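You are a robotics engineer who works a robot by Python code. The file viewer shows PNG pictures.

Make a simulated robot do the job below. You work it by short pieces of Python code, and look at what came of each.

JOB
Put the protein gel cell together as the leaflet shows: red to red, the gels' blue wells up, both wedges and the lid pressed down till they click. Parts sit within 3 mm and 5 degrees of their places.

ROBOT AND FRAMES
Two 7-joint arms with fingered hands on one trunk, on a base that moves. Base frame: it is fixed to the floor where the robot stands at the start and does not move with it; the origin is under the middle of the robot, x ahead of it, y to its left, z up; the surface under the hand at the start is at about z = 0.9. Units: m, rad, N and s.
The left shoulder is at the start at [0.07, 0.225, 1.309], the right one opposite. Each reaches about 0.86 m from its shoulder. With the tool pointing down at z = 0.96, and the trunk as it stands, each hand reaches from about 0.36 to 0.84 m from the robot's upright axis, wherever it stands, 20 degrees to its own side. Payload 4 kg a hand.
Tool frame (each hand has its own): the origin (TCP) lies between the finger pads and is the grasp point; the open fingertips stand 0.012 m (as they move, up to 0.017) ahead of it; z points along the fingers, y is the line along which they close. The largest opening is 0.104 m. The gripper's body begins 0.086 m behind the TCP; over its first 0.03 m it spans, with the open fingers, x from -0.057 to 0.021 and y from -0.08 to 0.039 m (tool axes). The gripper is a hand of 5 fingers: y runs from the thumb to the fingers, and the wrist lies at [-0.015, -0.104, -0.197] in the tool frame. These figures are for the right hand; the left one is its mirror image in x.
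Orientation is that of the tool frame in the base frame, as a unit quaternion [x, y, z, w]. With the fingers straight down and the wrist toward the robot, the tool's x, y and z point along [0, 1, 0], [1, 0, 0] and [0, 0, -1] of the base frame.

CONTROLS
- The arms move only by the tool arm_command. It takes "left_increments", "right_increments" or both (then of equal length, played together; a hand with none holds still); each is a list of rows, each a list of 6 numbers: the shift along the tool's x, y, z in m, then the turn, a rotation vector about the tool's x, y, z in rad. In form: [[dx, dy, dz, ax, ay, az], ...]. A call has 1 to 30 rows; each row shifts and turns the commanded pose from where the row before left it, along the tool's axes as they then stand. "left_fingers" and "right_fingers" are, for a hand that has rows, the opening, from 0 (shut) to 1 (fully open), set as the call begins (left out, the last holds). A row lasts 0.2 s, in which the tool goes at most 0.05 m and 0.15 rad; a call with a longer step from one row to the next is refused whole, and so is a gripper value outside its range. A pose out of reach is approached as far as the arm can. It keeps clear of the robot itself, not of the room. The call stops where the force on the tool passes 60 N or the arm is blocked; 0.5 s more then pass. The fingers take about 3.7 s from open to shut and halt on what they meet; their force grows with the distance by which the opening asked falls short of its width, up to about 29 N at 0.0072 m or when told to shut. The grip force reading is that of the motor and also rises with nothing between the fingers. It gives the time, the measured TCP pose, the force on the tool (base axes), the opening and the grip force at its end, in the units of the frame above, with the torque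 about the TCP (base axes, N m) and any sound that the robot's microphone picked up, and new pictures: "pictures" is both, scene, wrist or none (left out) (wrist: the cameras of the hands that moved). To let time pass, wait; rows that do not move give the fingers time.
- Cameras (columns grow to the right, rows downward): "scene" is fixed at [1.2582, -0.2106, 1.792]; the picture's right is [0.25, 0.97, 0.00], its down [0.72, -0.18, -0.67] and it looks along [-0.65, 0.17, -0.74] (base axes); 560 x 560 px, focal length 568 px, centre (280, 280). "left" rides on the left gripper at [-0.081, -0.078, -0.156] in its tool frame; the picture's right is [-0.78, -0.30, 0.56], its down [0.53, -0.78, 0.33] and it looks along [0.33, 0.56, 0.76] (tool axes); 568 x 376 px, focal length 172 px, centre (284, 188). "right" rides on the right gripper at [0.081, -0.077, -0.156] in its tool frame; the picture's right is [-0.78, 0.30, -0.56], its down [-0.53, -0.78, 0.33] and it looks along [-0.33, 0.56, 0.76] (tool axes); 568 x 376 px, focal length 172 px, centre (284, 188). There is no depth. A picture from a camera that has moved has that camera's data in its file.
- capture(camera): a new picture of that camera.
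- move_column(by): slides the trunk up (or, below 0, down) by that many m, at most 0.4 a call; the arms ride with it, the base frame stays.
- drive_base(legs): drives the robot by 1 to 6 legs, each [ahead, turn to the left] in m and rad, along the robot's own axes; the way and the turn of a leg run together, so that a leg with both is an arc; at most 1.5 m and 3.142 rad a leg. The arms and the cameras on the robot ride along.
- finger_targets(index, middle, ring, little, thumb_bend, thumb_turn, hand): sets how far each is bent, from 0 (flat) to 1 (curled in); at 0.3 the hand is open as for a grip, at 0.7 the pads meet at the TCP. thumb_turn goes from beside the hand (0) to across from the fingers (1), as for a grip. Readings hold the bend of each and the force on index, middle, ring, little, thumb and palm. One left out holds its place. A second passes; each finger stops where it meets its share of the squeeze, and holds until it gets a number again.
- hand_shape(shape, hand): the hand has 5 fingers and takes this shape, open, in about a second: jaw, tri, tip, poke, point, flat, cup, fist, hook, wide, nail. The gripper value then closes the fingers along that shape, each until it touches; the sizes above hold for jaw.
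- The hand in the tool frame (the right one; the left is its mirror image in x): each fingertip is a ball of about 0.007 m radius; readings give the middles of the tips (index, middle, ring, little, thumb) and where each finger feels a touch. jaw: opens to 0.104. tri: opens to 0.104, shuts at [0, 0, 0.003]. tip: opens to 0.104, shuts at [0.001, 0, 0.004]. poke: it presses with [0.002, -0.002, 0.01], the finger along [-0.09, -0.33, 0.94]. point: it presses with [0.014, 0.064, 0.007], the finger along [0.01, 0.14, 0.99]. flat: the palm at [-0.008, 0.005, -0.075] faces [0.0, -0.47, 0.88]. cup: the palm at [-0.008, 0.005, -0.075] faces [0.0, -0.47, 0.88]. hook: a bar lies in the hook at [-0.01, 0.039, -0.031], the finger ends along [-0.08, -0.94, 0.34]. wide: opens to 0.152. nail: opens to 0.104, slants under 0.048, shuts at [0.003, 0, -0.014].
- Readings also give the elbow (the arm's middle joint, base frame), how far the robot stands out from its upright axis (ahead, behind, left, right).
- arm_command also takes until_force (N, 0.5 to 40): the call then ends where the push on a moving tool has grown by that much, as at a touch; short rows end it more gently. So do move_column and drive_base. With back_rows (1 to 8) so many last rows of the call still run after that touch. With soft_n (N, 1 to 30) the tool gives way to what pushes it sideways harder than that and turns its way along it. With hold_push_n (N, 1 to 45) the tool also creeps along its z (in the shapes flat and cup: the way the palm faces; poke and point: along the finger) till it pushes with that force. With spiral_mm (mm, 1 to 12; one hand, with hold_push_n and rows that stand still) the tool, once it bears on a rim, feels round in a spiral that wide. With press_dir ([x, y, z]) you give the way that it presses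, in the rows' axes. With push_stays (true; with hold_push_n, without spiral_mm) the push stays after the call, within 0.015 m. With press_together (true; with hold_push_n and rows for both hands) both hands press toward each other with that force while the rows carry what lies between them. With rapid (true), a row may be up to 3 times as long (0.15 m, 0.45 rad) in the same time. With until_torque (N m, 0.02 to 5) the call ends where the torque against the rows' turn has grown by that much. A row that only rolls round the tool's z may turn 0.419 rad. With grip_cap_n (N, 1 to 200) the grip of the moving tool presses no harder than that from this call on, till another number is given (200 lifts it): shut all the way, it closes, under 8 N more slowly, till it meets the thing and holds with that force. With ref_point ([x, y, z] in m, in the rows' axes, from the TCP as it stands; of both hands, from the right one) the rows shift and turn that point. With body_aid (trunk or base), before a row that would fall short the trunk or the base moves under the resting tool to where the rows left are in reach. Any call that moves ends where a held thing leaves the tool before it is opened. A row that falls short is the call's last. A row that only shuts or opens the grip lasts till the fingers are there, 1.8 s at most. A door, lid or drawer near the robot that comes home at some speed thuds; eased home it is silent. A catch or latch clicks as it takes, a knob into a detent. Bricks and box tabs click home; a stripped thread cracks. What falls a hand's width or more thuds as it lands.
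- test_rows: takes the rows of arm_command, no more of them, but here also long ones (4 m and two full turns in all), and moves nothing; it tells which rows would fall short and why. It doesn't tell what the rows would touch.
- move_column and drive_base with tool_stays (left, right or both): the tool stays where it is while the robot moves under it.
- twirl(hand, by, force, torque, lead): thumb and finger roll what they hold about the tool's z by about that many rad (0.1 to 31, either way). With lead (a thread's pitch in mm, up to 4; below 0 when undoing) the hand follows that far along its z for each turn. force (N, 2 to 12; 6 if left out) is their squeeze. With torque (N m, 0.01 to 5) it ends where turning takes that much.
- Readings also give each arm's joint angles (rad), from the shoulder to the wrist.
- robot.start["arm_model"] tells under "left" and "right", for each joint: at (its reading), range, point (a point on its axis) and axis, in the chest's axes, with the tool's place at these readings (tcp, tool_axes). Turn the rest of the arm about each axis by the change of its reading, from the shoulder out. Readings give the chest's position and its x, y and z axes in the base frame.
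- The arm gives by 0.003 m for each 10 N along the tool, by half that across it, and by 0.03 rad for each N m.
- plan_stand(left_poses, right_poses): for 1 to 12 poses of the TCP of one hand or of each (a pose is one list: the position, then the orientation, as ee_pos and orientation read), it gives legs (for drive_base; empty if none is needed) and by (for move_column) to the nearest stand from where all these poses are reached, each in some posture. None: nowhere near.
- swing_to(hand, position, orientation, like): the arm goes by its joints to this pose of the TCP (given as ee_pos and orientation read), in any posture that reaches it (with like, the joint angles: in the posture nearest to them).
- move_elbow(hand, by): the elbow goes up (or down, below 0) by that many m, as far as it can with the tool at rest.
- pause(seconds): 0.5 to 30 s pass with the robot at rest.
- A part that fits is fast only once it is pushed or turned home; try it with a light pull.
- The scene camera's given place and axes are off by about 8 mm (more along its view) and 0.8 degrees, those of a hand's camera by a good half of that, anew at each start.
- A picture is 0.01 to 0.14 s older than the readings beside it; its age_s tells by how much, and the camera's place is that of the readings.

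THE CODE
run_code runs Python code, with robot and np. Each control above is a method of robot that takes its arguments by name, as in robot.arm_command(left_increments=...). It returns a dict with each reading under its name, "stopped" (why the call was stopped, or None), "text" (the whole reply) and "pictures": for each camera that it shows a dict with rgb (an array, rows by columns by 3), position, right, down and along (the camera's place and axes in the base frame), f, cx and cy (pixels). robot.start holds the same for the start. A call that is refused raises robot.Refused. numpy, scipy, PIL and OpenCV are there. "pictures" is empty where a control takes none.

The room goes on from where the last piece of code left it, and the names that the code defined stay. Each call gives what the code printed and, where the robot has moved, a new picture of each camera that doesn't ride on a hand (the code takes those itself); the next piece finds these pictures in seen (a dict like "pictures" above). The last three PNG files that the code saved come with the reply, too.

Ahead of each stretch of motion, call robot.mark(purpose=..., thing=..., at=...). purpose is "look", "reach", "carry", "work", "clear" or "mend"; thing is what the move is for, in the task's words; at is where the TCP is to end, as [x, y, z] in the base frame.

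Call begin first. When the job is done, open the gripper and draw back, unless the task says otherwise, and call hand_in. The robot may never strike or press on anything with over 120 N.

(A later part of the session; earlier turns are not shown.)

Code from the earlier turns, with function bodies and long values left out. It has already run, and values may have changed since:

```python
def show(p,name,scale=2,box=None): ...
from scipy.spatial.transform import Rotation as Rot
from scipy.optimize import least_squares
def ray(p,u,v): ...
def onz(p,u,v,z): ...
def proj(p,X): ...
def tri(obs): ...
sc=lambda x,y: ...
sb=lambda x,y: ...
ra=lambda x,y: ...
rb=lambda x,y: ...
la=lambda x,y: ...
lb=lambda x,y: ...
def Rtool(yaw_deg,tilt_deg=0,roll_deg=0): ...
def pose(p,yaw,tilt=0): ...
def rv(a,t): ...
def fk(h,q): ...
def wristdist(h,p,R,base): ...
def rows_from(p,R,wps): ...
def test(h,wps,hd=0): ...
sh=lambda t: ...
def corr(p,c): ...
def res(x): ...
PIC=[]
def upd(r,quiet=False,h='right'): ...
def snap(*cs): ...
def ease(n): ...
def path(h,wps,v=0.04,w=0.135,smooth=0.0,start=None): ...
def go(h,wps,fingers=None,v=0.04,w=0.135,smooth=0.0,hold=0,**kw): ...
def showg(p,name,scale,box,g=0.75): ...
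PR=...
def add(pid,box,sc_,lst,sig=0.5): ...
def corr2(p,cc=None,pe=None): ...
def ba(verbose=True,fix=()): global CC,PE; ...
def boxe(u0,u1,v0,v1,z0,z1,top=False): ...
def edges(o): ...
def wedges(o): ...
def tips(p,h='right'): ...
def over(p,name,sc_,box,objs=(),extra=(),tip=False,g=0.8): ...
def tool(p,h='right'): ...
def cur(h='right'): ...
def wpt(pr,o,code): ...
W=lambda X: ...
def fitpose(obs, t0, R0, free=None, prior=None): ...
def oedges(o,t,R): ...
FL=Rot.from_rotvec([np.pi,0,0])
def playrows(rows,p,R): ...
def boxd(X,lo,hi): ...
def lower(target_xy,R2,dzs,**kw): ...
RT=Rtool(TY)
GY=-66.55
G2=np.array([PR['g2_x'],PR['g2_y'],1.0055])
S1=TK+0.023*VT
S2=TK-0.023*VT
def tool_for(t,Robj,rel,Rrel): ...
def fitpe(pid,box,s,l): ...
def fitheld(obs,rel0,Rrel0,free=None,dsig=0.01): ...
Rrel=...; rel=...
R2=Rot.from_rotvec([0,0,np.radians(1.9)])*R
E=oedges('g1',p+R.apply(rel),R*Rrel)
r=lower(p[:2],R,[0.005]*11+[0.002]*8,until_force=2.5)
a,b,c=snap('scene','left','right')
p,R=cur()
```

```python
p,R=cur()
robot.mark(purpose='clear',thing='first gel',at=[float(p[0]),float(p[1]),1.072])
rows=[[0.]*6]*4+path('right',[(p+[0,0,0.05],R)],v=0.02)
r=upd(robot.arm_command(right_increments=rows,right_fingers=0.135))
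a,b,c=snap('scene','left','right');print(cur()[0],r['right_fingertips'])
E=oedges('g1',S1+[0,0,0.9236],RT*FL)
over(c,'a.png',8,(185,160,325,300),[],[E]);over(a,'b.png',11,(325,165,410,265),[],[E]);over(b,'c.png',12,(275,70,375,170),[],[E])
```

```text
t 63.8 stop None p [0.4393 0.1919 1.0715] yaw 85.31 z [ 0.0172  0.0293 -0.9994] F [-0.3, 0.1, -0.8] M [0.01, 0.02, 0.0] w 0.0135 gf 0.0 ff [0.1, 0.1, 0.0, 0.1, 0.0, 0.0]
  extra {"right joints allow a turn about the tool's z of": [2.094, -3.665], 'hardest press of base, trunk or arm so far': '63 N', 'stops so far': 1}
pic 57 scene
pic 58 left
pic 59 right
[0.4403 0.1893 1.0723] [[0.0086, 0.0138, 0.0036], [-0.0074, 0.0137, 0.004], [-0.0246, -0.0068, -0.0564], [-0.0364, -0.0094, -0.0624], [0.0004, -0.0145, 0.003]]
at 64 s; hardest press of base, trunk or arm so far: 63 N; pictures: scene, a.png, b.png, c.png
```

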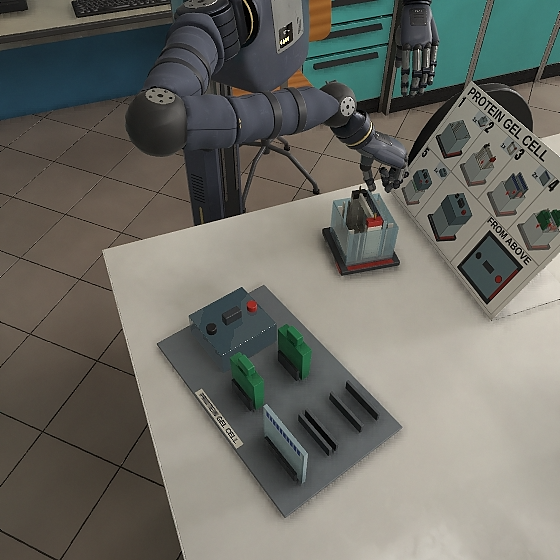

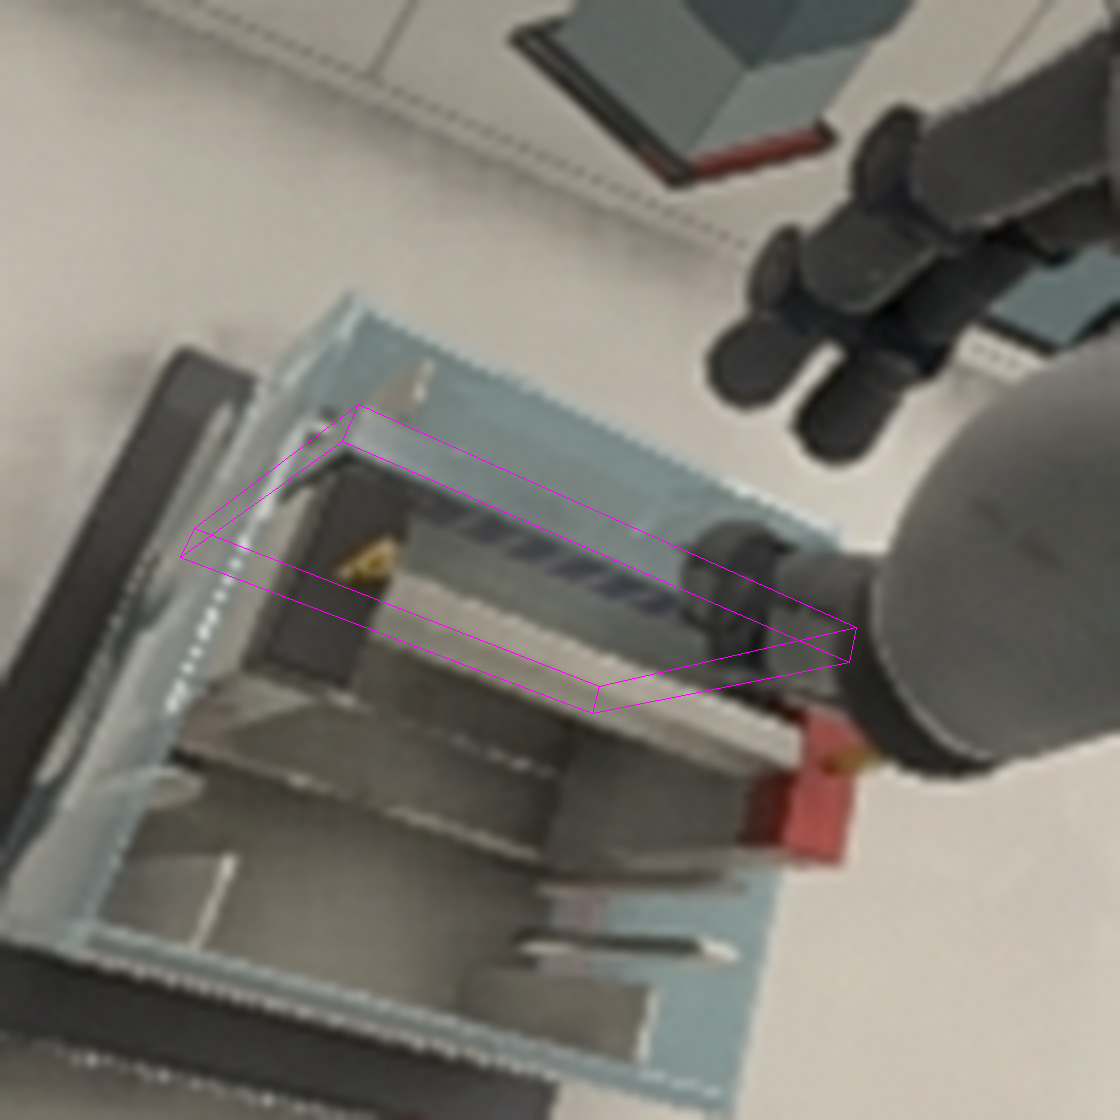

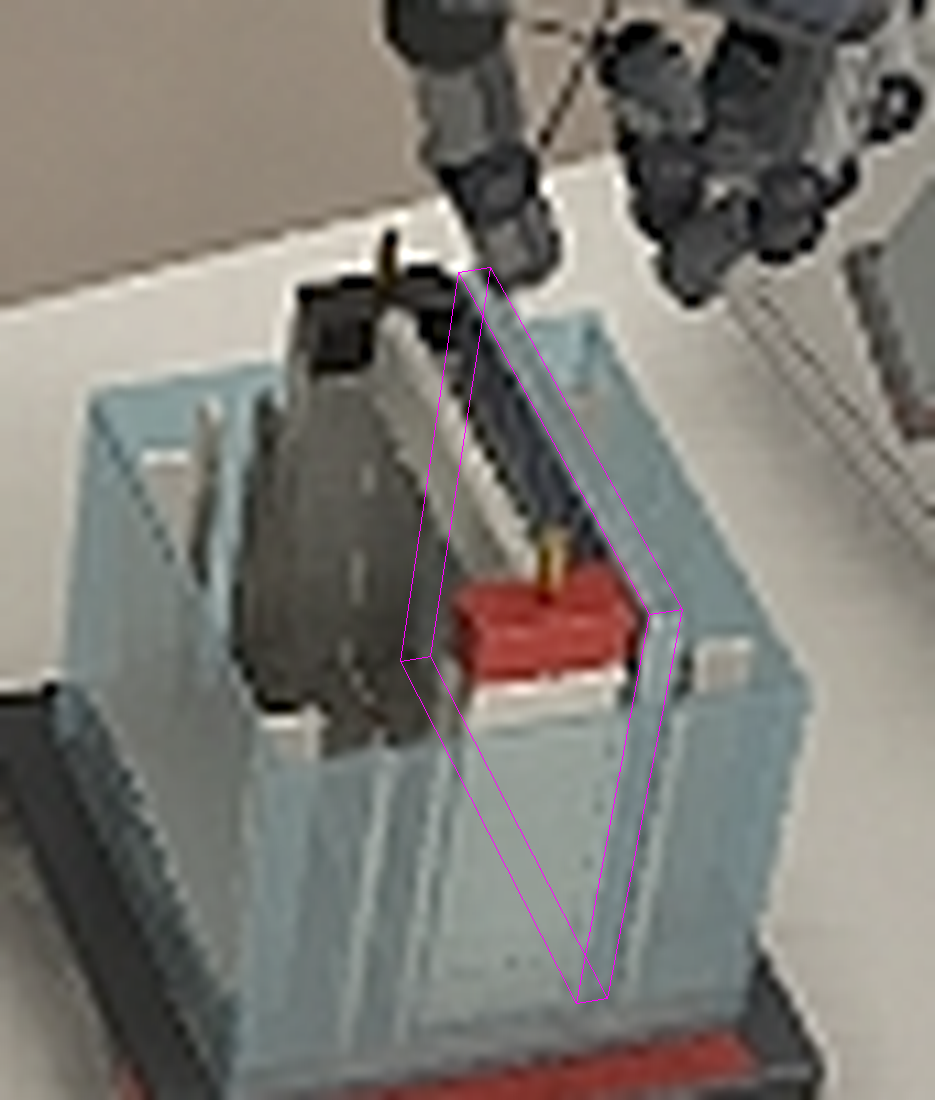

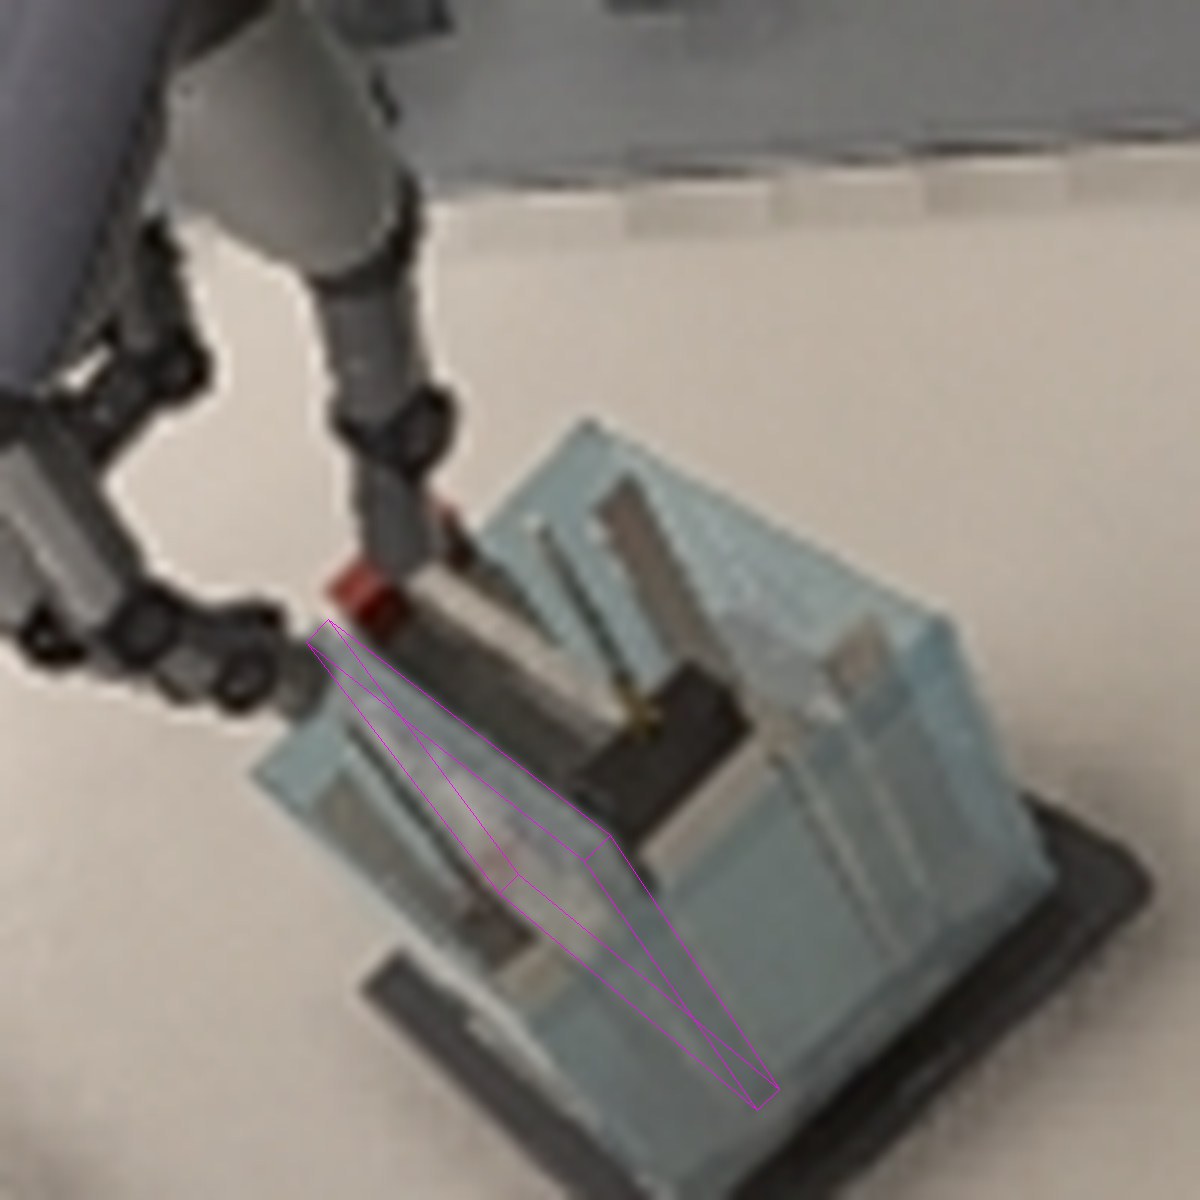

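```python
robot.mark(purpose='reach',thing='second gel',at=[float(v) for v in G2])
off=np.array([-0.001,-0.001,0.001])
r=go('right',[(G2+off+[0,0,0.064],Rtool(GY)),(G2+off,Rtool(GY))],v=0.025,smooth=0.7,fingers=0.24)
if r:
    print(r['right_elbow'],r['right_fingertips'])
    a,c=snap('scene','right');p,R=cur();print(p,G2,'err tool',R.inv().apply(G2-p),(R.inv()*Rtool(GY)).as_rotvec())
    over(c,'a.png',7,(200,140,370,270),['g2'],tip=True)
```

```text
t 69.6 stop None p [ 0.873  -0.1085  1.006 ] yaw -66.57 z [ 0.0031  0.0047 -1.    ] F [0.1, -0.6, 0.4] M [-0.01, 0.03, -0.01] w 0.0251 gf 0.1 ff [0.1, 0.0, 0.0, 0.0, 0.1, 0.0]
  extra {"right joints allow a turn about the tool's z of": [0.175, -2.094], 'hardest press of base, trunk or arm so far': '63 N', 'stops so far': 1}
[0.5396, -0.1384, 1.2819] [[0.0091, 0.0198, 0.004], [-0.0076, 0.0197, 0.0033], [-0.0246, -0.0068, -0.0564], [-0.0364, -0.0094, -0.0624], [-0.0002, -0.0201, 0.0032]]
pic 60 scene
pic 61 right
[ 0.8743 -0.1105  1.0055] [ 0.8761 -0.1103  1.0055] err tool [ 0.0017  0.0006 -0.    ] [-0.0016 -0.0014 -0.    ]
at 70 s; hardest press of base, trunk or arm so far: 63 N; pictures: scene, a.png
```

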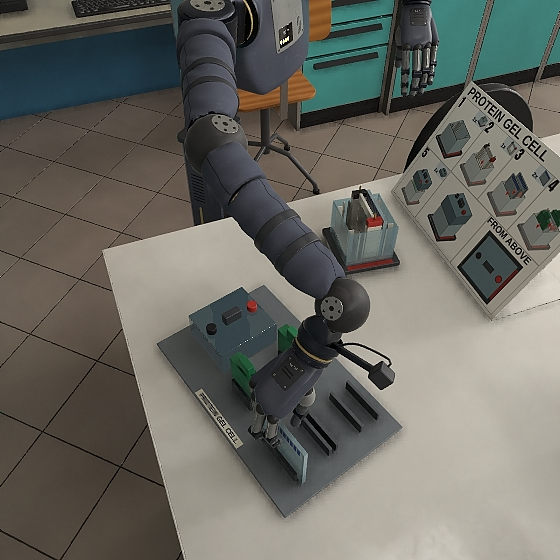

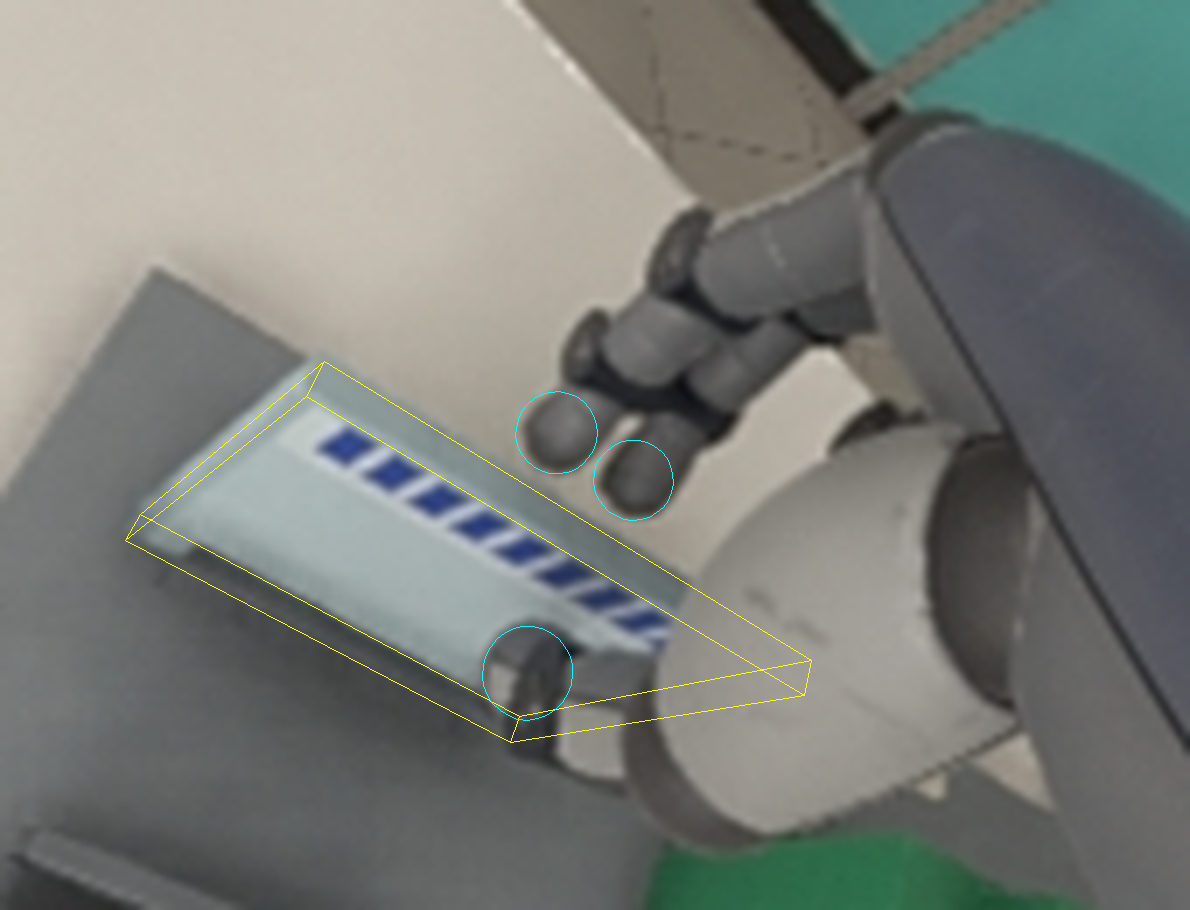

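```python
r=upd(robot.arm_command(right_increments=[[0.]*6],right_fingers=0,grip_cap_n=10));print(r['right_fingertips'])
c,=snap('right');p,R=cur();rel=R.inv().apply([PR['g2_x'],PR['g2_y'],PR['yz']]-p);Rrel=FL;print(rel)
over(c,'d.png',7,(200,140,370,270),['g2'],tip=True)
ff=r['right_finger forces']
if min(ff[0],ff[1])>2 and ff[4]>6:
    robot.mark(purpose='carry',thing='second gel',at=[float(S2[0]),float(S2[1]),1.025])
    p2,R2=tool_for(S2+[0,0,1.034],RT*FL,rel,Rrel)
    r=go('right',[(p+[0,0,0.045],R),(p+[-0.012,0.01,0.135],Rtool(-55)),(p2+[0,0,0.03],R2),(p2,R2)],v=0.03,w=0.14,smooth=0.6)
    print(r['right_elbow'],r['right_fingertips'])
    a,b,c=snap('scene','left','right');p,R=cur();print(p,p2)
    over(c,'a.png',10,(200,170,320,285));over(a,'b.png',11,(315,140,400,240));over(b,'c.png',12,(280,50,380,150))
```

```text
t 71.5 stop None p [ 0.8748 -0.1084  1.0055] yaw -66.46 z [ 0.0035  0.0028 -1.    ] F [0.3, -0.9, 0.0] M [-0.01, -0.02, -0.02] w 0.0035 gf 10.5 ff [4.8, 4.0, 0.1, 0.0, 8.8, 0.0]
  extra {'left_mean force': [-0.15, -0.01, -0.03], 'right_mean force': [-0.08, 0.14, 0.2], 'right_touch': [[0.0081, 0.0024, 0.004], [-0.0079, 0.0028, 0.0037], None, None, [0.0004, -0.0046, 0.0029]], "right joints allow a turn about the tool's z of": [0.175, -2.094], 'hardest press of base, trunk or arm so far': '63 N', 'stops so far': 1}
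[[0.0079, 0.0076, 0.004], [-0.0084, 0.0083, 0.0039], [-0.025, -0.0069, -0.0609], [-0.0362, -0.0085, -0.0656], [0.0003, -0.0099, 0.0028]]
pic 62 right
[0.0009 0.0008 0.096 ]
t 77.3 stop None p [0.4436 0.1433 1.129 ] yaw 90.46 z [ 0.002 -0.006 -1.   ] F [-0.4, -0.1, -1.5] M [0.01, -0.02, 0.02] w 0.0035 gf 9.6 ff [4.3, 4.4, 0.0, 0.1, 8.7, 0.0]
  extra {'right_touch': [[0.0083, 0.002, 0.0037], [-0.0089, 0.0026, 0.0042], None, None, [0.0001, -0.0042, 0.003]], "right joints allow a turn about the tool's z of": [0.524, -3.491], 'hardest press of base, trunk or arm so far': '63 N', 'stops so far': 1}
[0.498, -0.2665, 1.3239] [[0.0079, 0.0076, 0.004], [-0.009, 0.0083, 0.0038], [-0.0246, -0.0044, -0.0653], [-0.0367, -0.0059, -0.0711], [-0.0014, -0.0097, 0.0038]]
pic 63 scene
pic 64 left
pic 65 right
[0.4451 0.1424 1.1305] [0.4435 0.1421 1.13  ]
at 77 s; hardest press of base, trunk or arm so far: 63 N; pictures: scene, a.png, b.png, c.png
```

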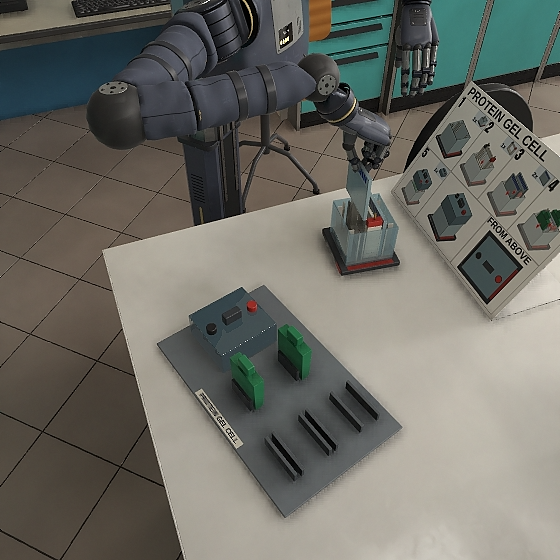

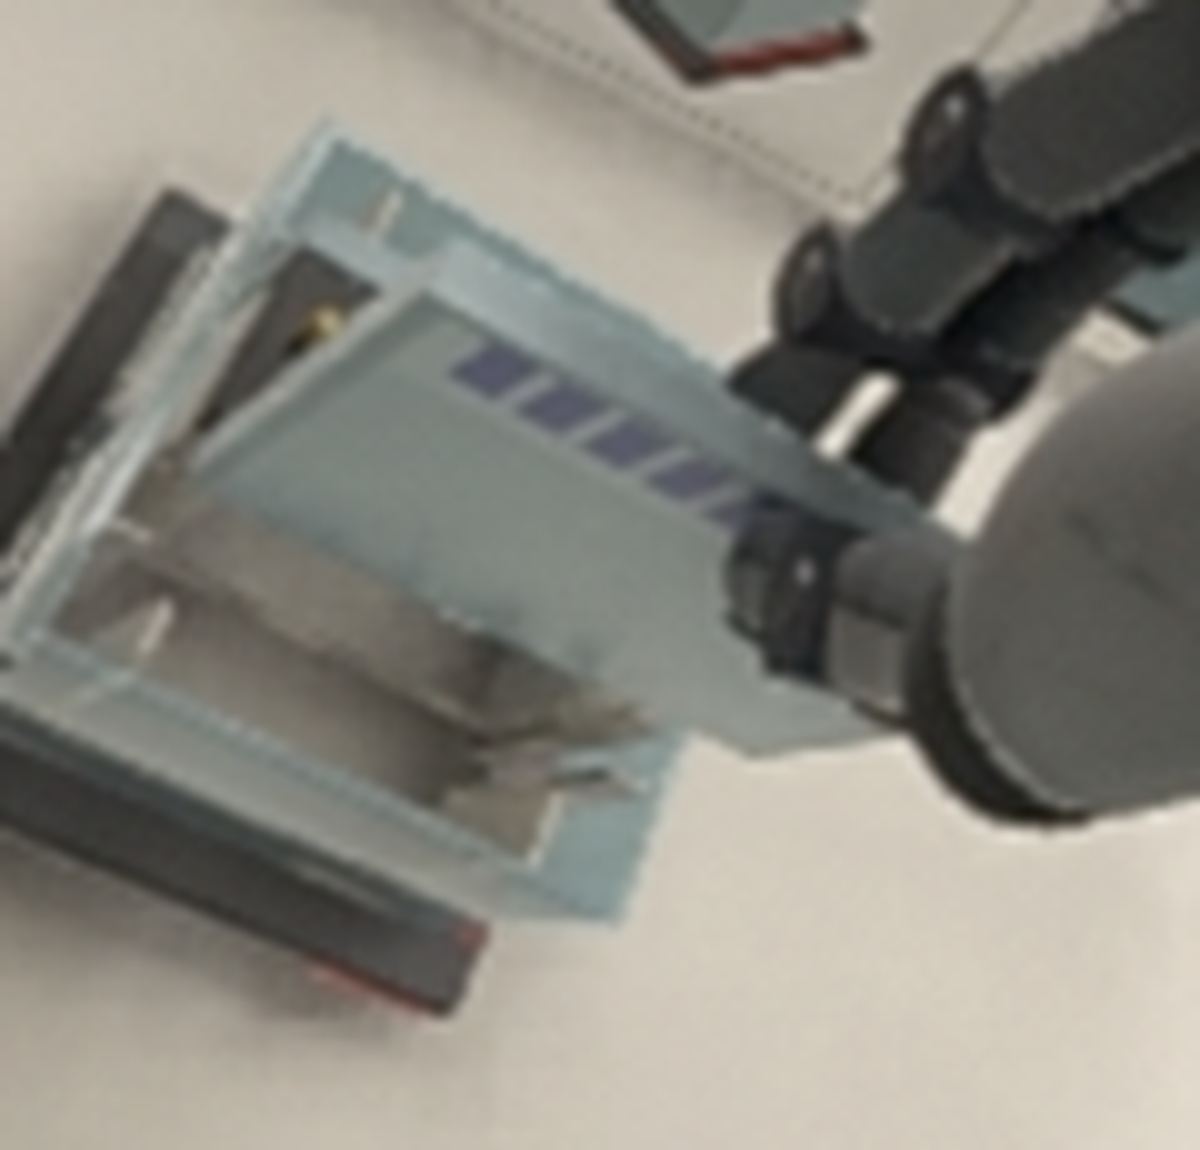

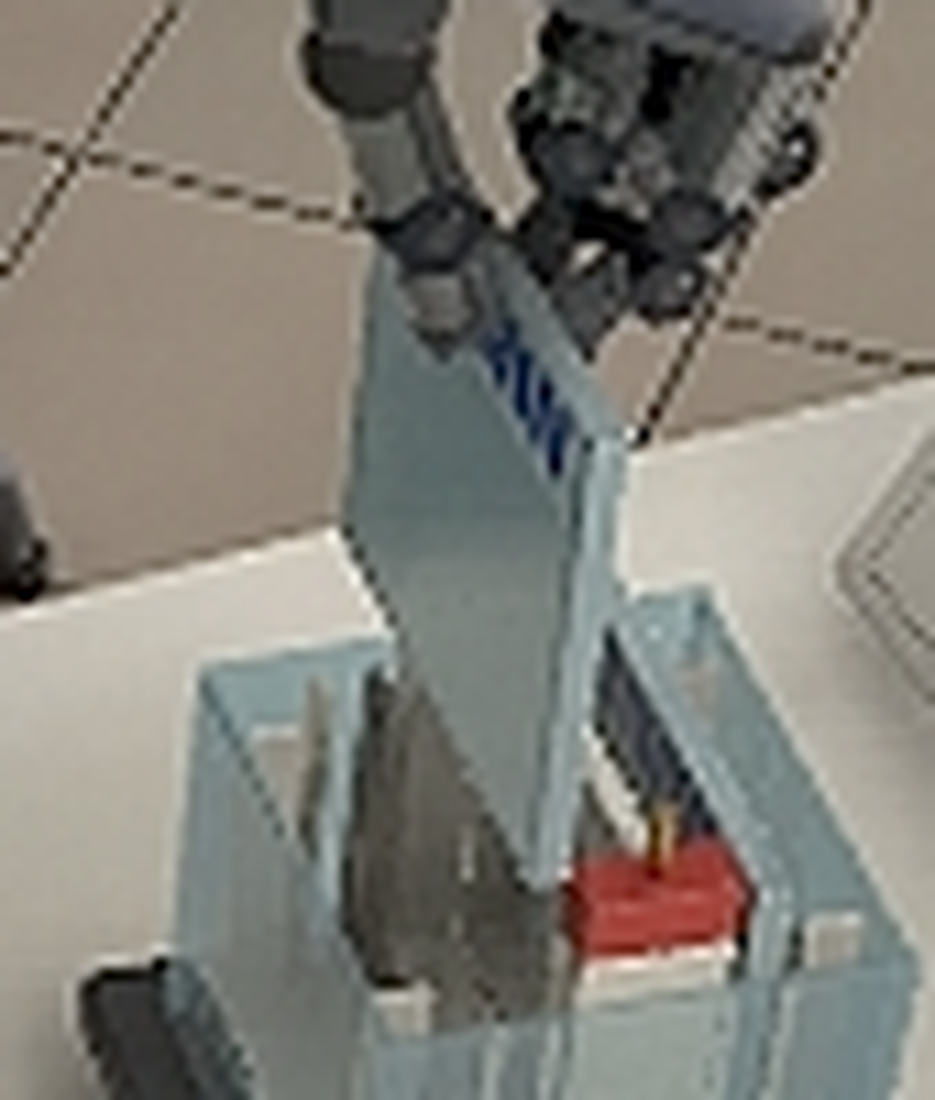

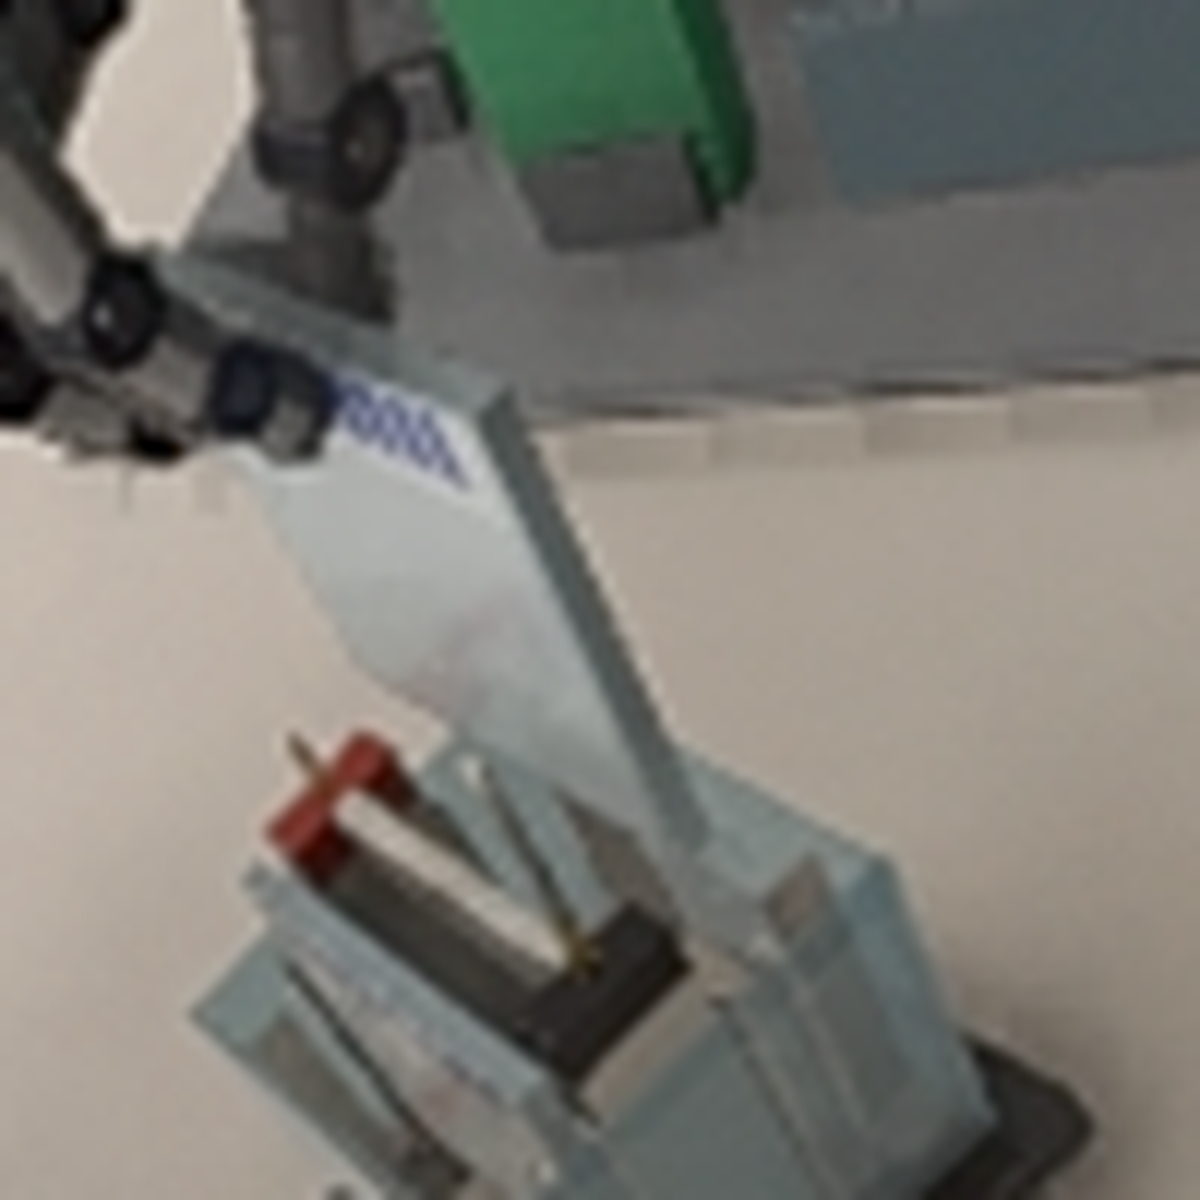

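```python
fitpe(65,(200,170),10,[('-ta,tb,tz',324,117),('-ba,bb,bz',168,182),('ta,-tb,tz',622,925),('ba,-bb,bz',452,1018)])
fitpe(64,(280,50),12,[('ta,tb,tz',186,1015),('-ta,-tb,tz',890,857)])
PR['gh']=0.9122
OG=[(65,(200,170),10,[('ga,-gb,gz',450,235),('ga,gb,gz',425,287),('ga,gb,gh',186,474),('-ga,gb,yz',752,758),('-ga,gb,gh;-ga,gb,gz',890,738),('ga,-gb,gz;-ga,-gb,gz',950,522),('ga,gb,yz;-ga,gb,yz',380,582)]),
(63,(315,140),11,[('ga,gb,gh',338,525),('-ga,gb,yz',532,890),('-ga,-gb,yz',568,883),('-ga,gb,gz',598,445),('-ga,-gb,gz',630,437)]),
(64,(280,50),12,[('ga,gb,gz',508,380),('ga,-gb,gz',475,413),('ga,-gb,gh',682,857),('ga,gb,gh',712,830),('-ga,-gb,gh',355,668)])]
rel,Rrel=fitheld(OG,rel,Rrel,free=dict(gz=PR['gz']));print(S2)
p,R=cur();E=oedges('g1',p+R.apply(rel),R*Rrel)
over(PIC[65],'a.png',10,(200,170,320,285),['tank'],[E]);over(PIC[63],'b.png',11,(315,140,400,240),['tank'],[E])
```

```text
pe 65 [-0.0005 -0.0001 -0.0002  0.     -0.001   0.0006] [-0.4 -0.4 -0.5  0.1 -0.9  0.3 -0.5 -0.1] [ 0.1 -0.3 -0.1  0.1 -0.3  0.3 -0.  -0.1]
pe 64 [ 0.0006 -0.0001 -0.0002  0.0005  0.0017  0.0005] [ 0.6 -0.2  1.1 -0.2] [ 0.1 -0.   0.4 -0. ]
res [ 0.3  0.3  0.2  0.3  0.3  0.4 -1.  -0.4  0.6  0.  -0.   0.   0.4  0.   0.2  0.7 -0.  -0.3 -0.2 -0.3 -0.5 -0.4 -0.1 -0.3 -0.1  0.2 -0.1  0.5  0.2
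 -0.1 -0.  -0.3  0.4 -0.1]
rel [0.0013 0.0006 0.0953] [-0.6513 -0.4701 -1.4994] {'gz': np.float64(1.0074770981129781)} [] sd [0.0004 0.0003 0.0005 0.0042 0.0043 0.0043 0.0007]
world [0.4441 0.1425 1.0352] [-178.0501    0.6183   -0.3725]
[0.4427 0.1429 0.    ]
at 77 s; hardest press of base, trunk or arm so far: 63 N; pictures: a.png, b.png
```

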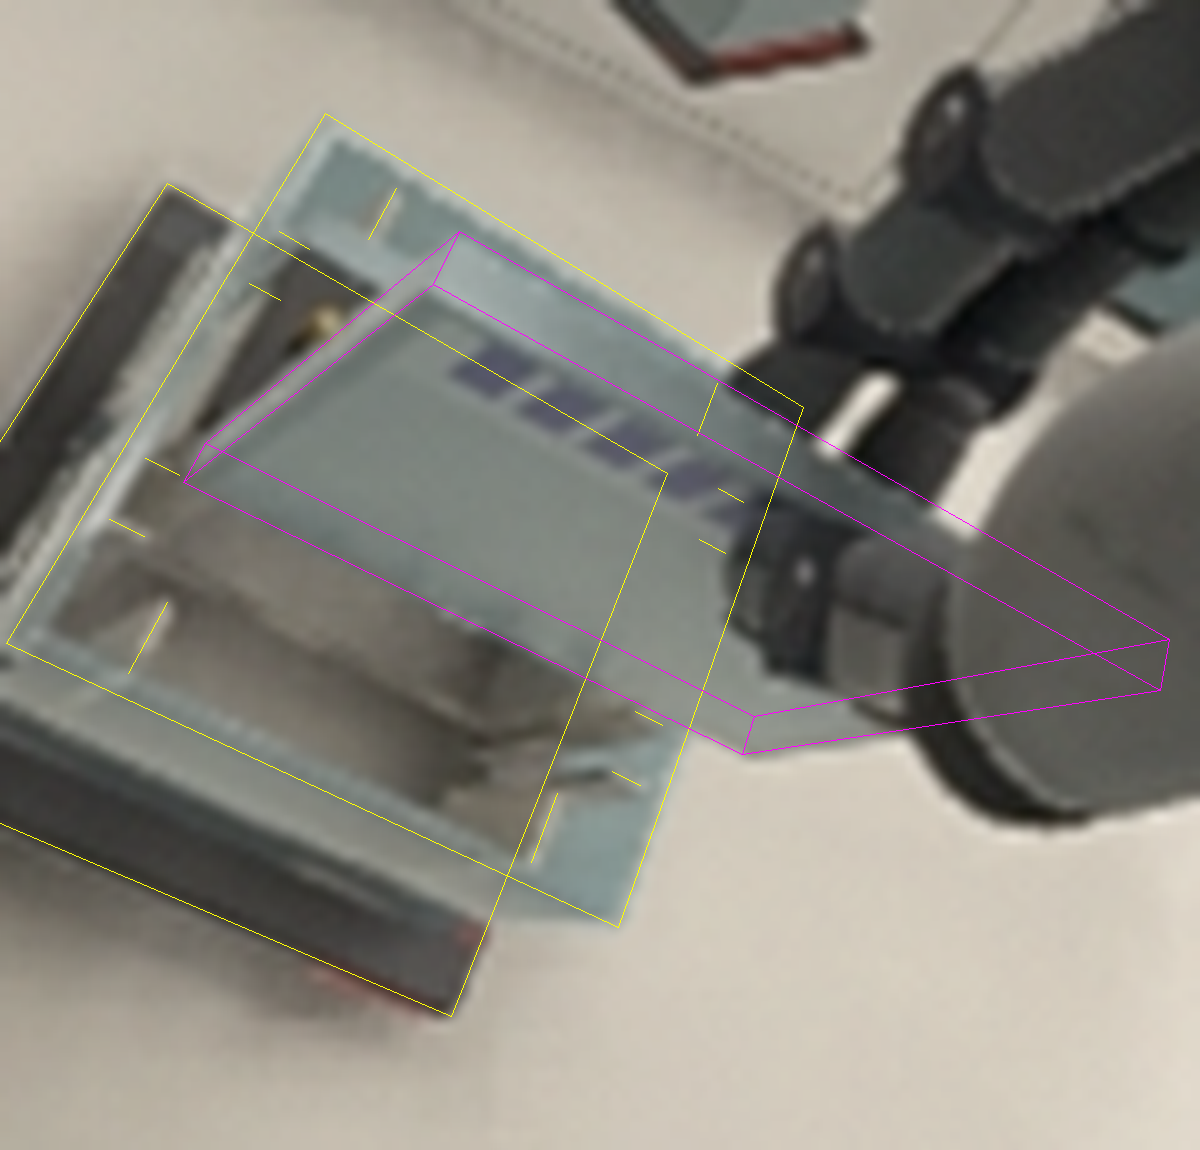

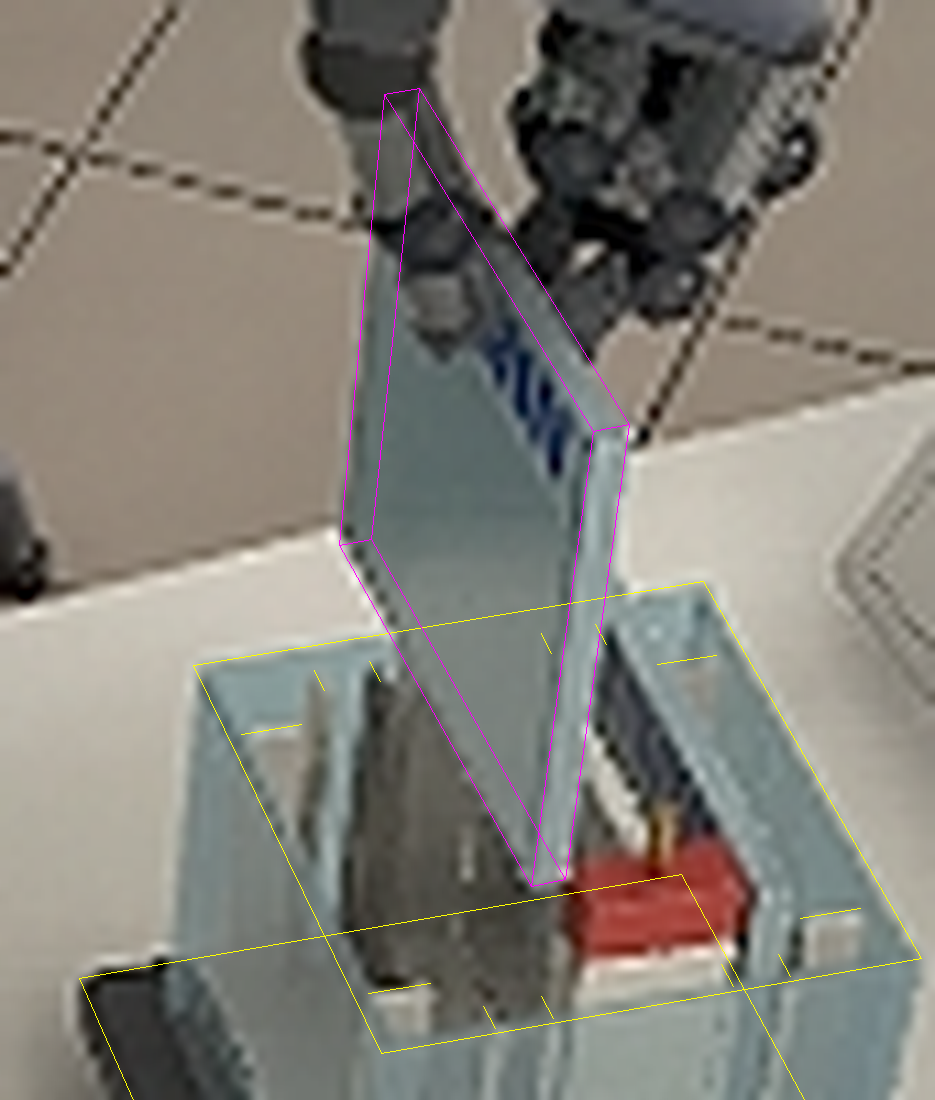

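```python
p,R=cur();p2,R2=tool_for(S2+[0,0,1.034],RT*FL,rel,Rrel);print(p2-p)
r=lower(p2[:2]+[0,-0.0003],R2,[0.004,0.005,0.005,0.005,0.004]+[0.002]*8+[0.005]*5,until_force=2.5)
a,b,c=snap('scene','left','right');p,R=cur();print(p,p+R.apply(rel),r['right_fingertips'])
E=oedges('g1',p+R.apply(rel),R*Rrel)
over(c,'a.png',8,(190,140,340,290),[],[E]);over(a,'b.png',11,(315,160,400,260),[],[E],tip=True)
```

```text
[-0.0004  0.001  -0.0012]
t 81.4 stop None p [0.4436 0.1449 1.0666] yaw 89.55 z [-0.01   -0.012  -0.9999] F [-0.2, -0.1, 0.1] M [-0.01, -0.02, -0.02] w 0.0035 gf 10.2 ff [4.8, 4.4, 0.0, 0.0, 9.2, 0.0]
  extra {'right_touch': [[0.0077, 0.0027, 0.0033], [-0.0085, 0.0016, 0.0027], None, None, [-0.0005, -0.0042, 0.0034]], "right joints allow a turn about the tool's z of": [0.698, -3.491], 'hardest press of base, trunk or arm so far': '63 N', 'stops so far': 1}
pic 66 scene
pic 67 left
pic 68 right
[0.4443 0.1427 1.0648] [0.4421 0.1422 0.9695] [[0.0079, 0.0076, 0.004], [-0.0074, 0.0075, 0.0029], [-0.0246, -0.0044, -0.0653], [-0.0367, -0.0059, -0.0711], [0.0002, -0.01, 0.0027]]
at 81 s; hardest press of base, trunk or arm so far: 63 N; pictures: scene, a.png, b.png
```

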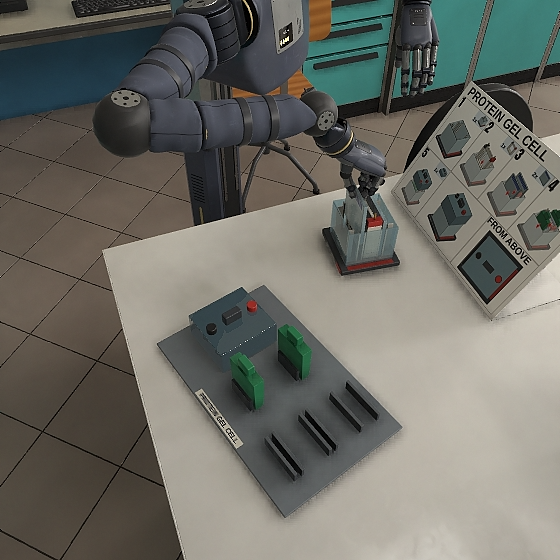

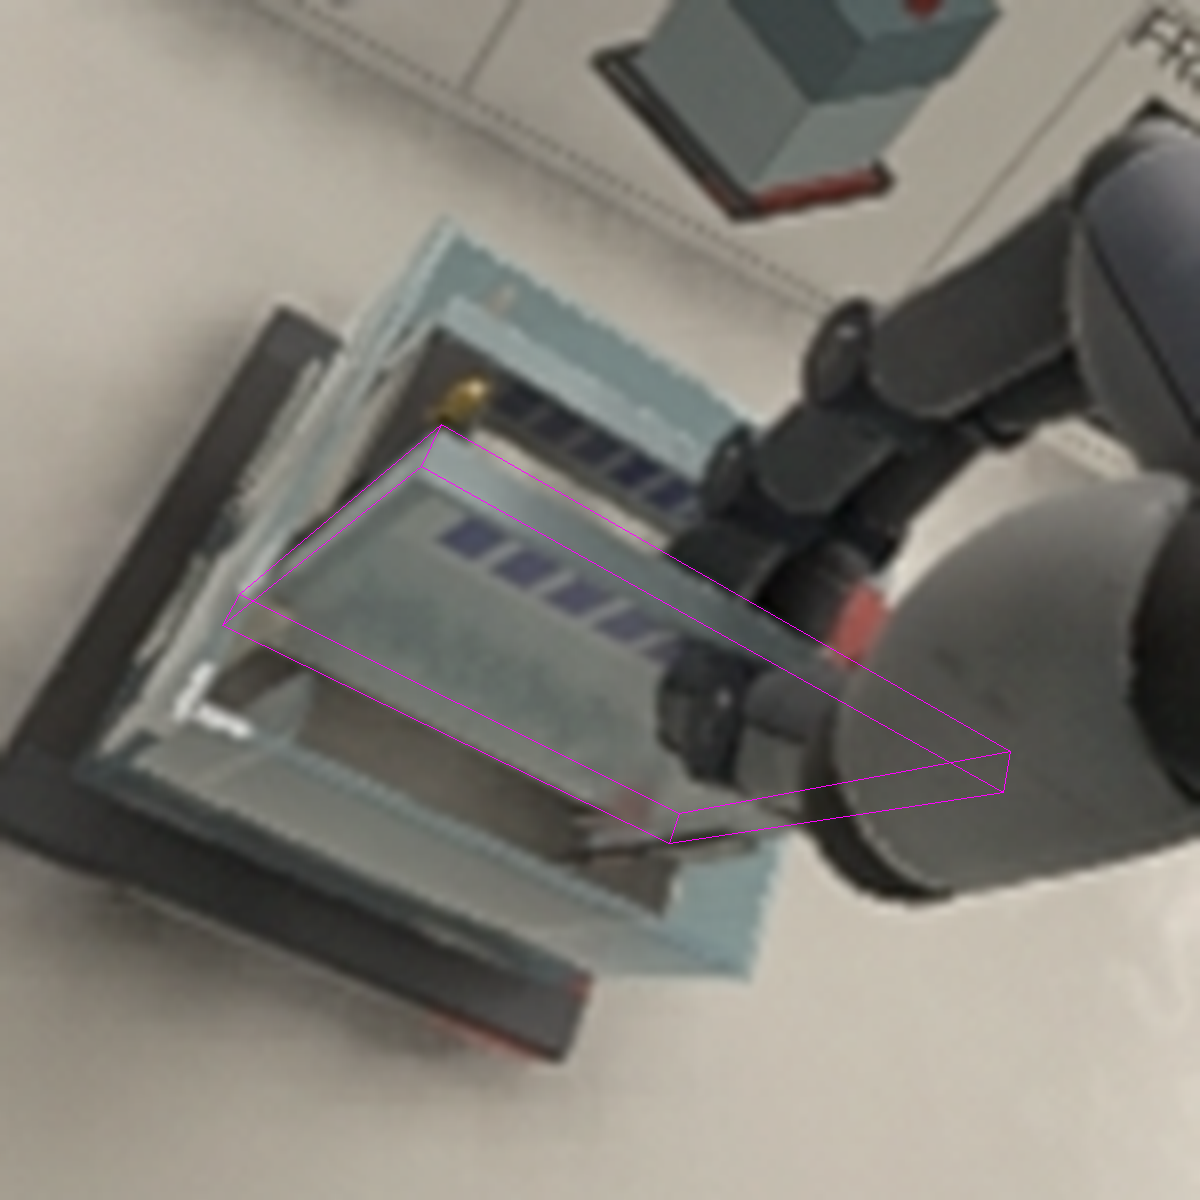

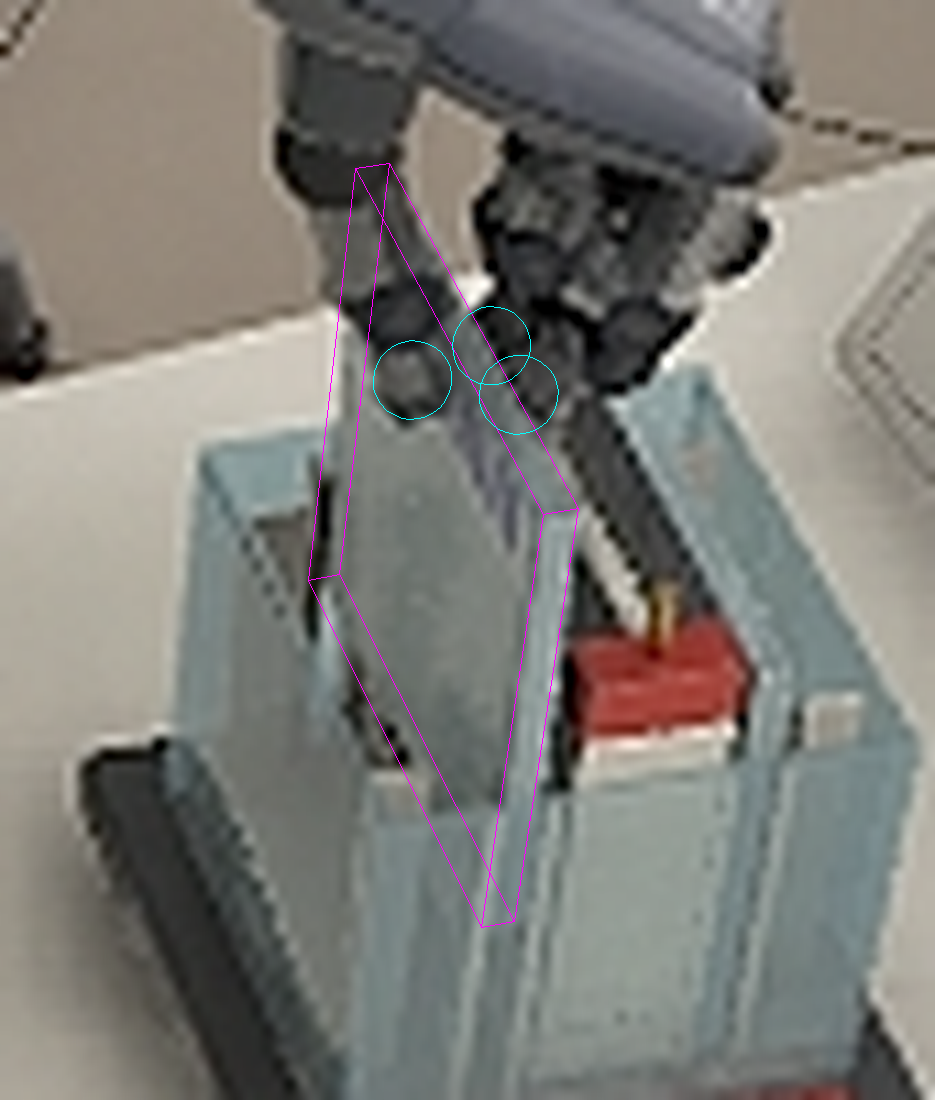

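```python
p,R=cur();pc=np.array([0,-0.001,0.0035]);c0=p+R.apply(pc)
dz=np.cumsum([0.005]*4+[0.004,0.003,0.003,0.002,0.002,0.002,0.002,0.002,0.002,0.002,0.002]);ro=np.cumsum([0,0,1,2,3,3,3,3,2,1,0,0,0,0,0])
w=[]
for d,a_ in zip(dz,ro):
    Ri=R*Rot.from_rotvec([-np.radians(a_),0,0]);w.append((c0-[0,0,d]-Ri.apply(pc),Ri))
rows=rows_from(p,R,w);print(sh(robot.test_rows(right_increments=rows)['text']))
r=upd(robot.arm_command(right_increments=rows,until_force=2.5))
a,b,c=snap('scene','left','right');p,R=cur();print(p,r['right_fingertips'],r['right_elbow'])
E=oedges('g1',S2+[0,0,0.9236],RT*FL)
over(c,'a.png',8,(190,140,340,290),[],[E]);over(a,'b.png',11,(315,170,400,270),[],[E],tip=True);over(b,'c.png',12,(280,80,380,180),[],[E],tip=True)
```

```text
every row is in reach
t 84.2 stop stopped in row 12 (right hand): the force on the tool changed by as much as was asked; the commanded pose now lies on the row's line, as far along as the tool got p [0.4421 0.1455 1.0313] yaw 89.18 z [-0.01    0.3006 -0.9537] F [0.2, -1.8, -0.8] M [-0.09, -0.01, 0.0] w 0.0032 gf 9.9 ff [5.7, 3.9, 0.0, 0.0, 11.0, 0.0]
  extra {'right_touch': [[0.0077, 0.0024, 0.0017], [-0.0088, 0.0027, 0.0017], None, None, [0.0003, -0.0047, 0.0048]], "right joints allow a turn about the tool's z of": [0.0, 0.0], 'hardest press of base, trunk or arm so far': '63 N', 'stops so far': 1, 'stopped in row 12 (right hand)': "the force on the tool changed by as much as was asked; the commanded pose now lies on the row's line, as far along as the tool got"}
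pic 69 scene
pic 70 left
pic 71 right
[0.4422 0.1429 1.0319] [[0.0079, 0.0076, 0.004], [-0.0096, 0.0078, 0.0036], [-0.0246, -0.0044, -0.0653], [-0.0367, -0.0059, -0.0711], [0.0002, -0.01, 0.0027]] [0.4727, -0.3039, 1.3007]
at 84 s; hardest press of base, trunk or arm so far: 63 N; pictures: scene, a.png, b.png, c.png
```

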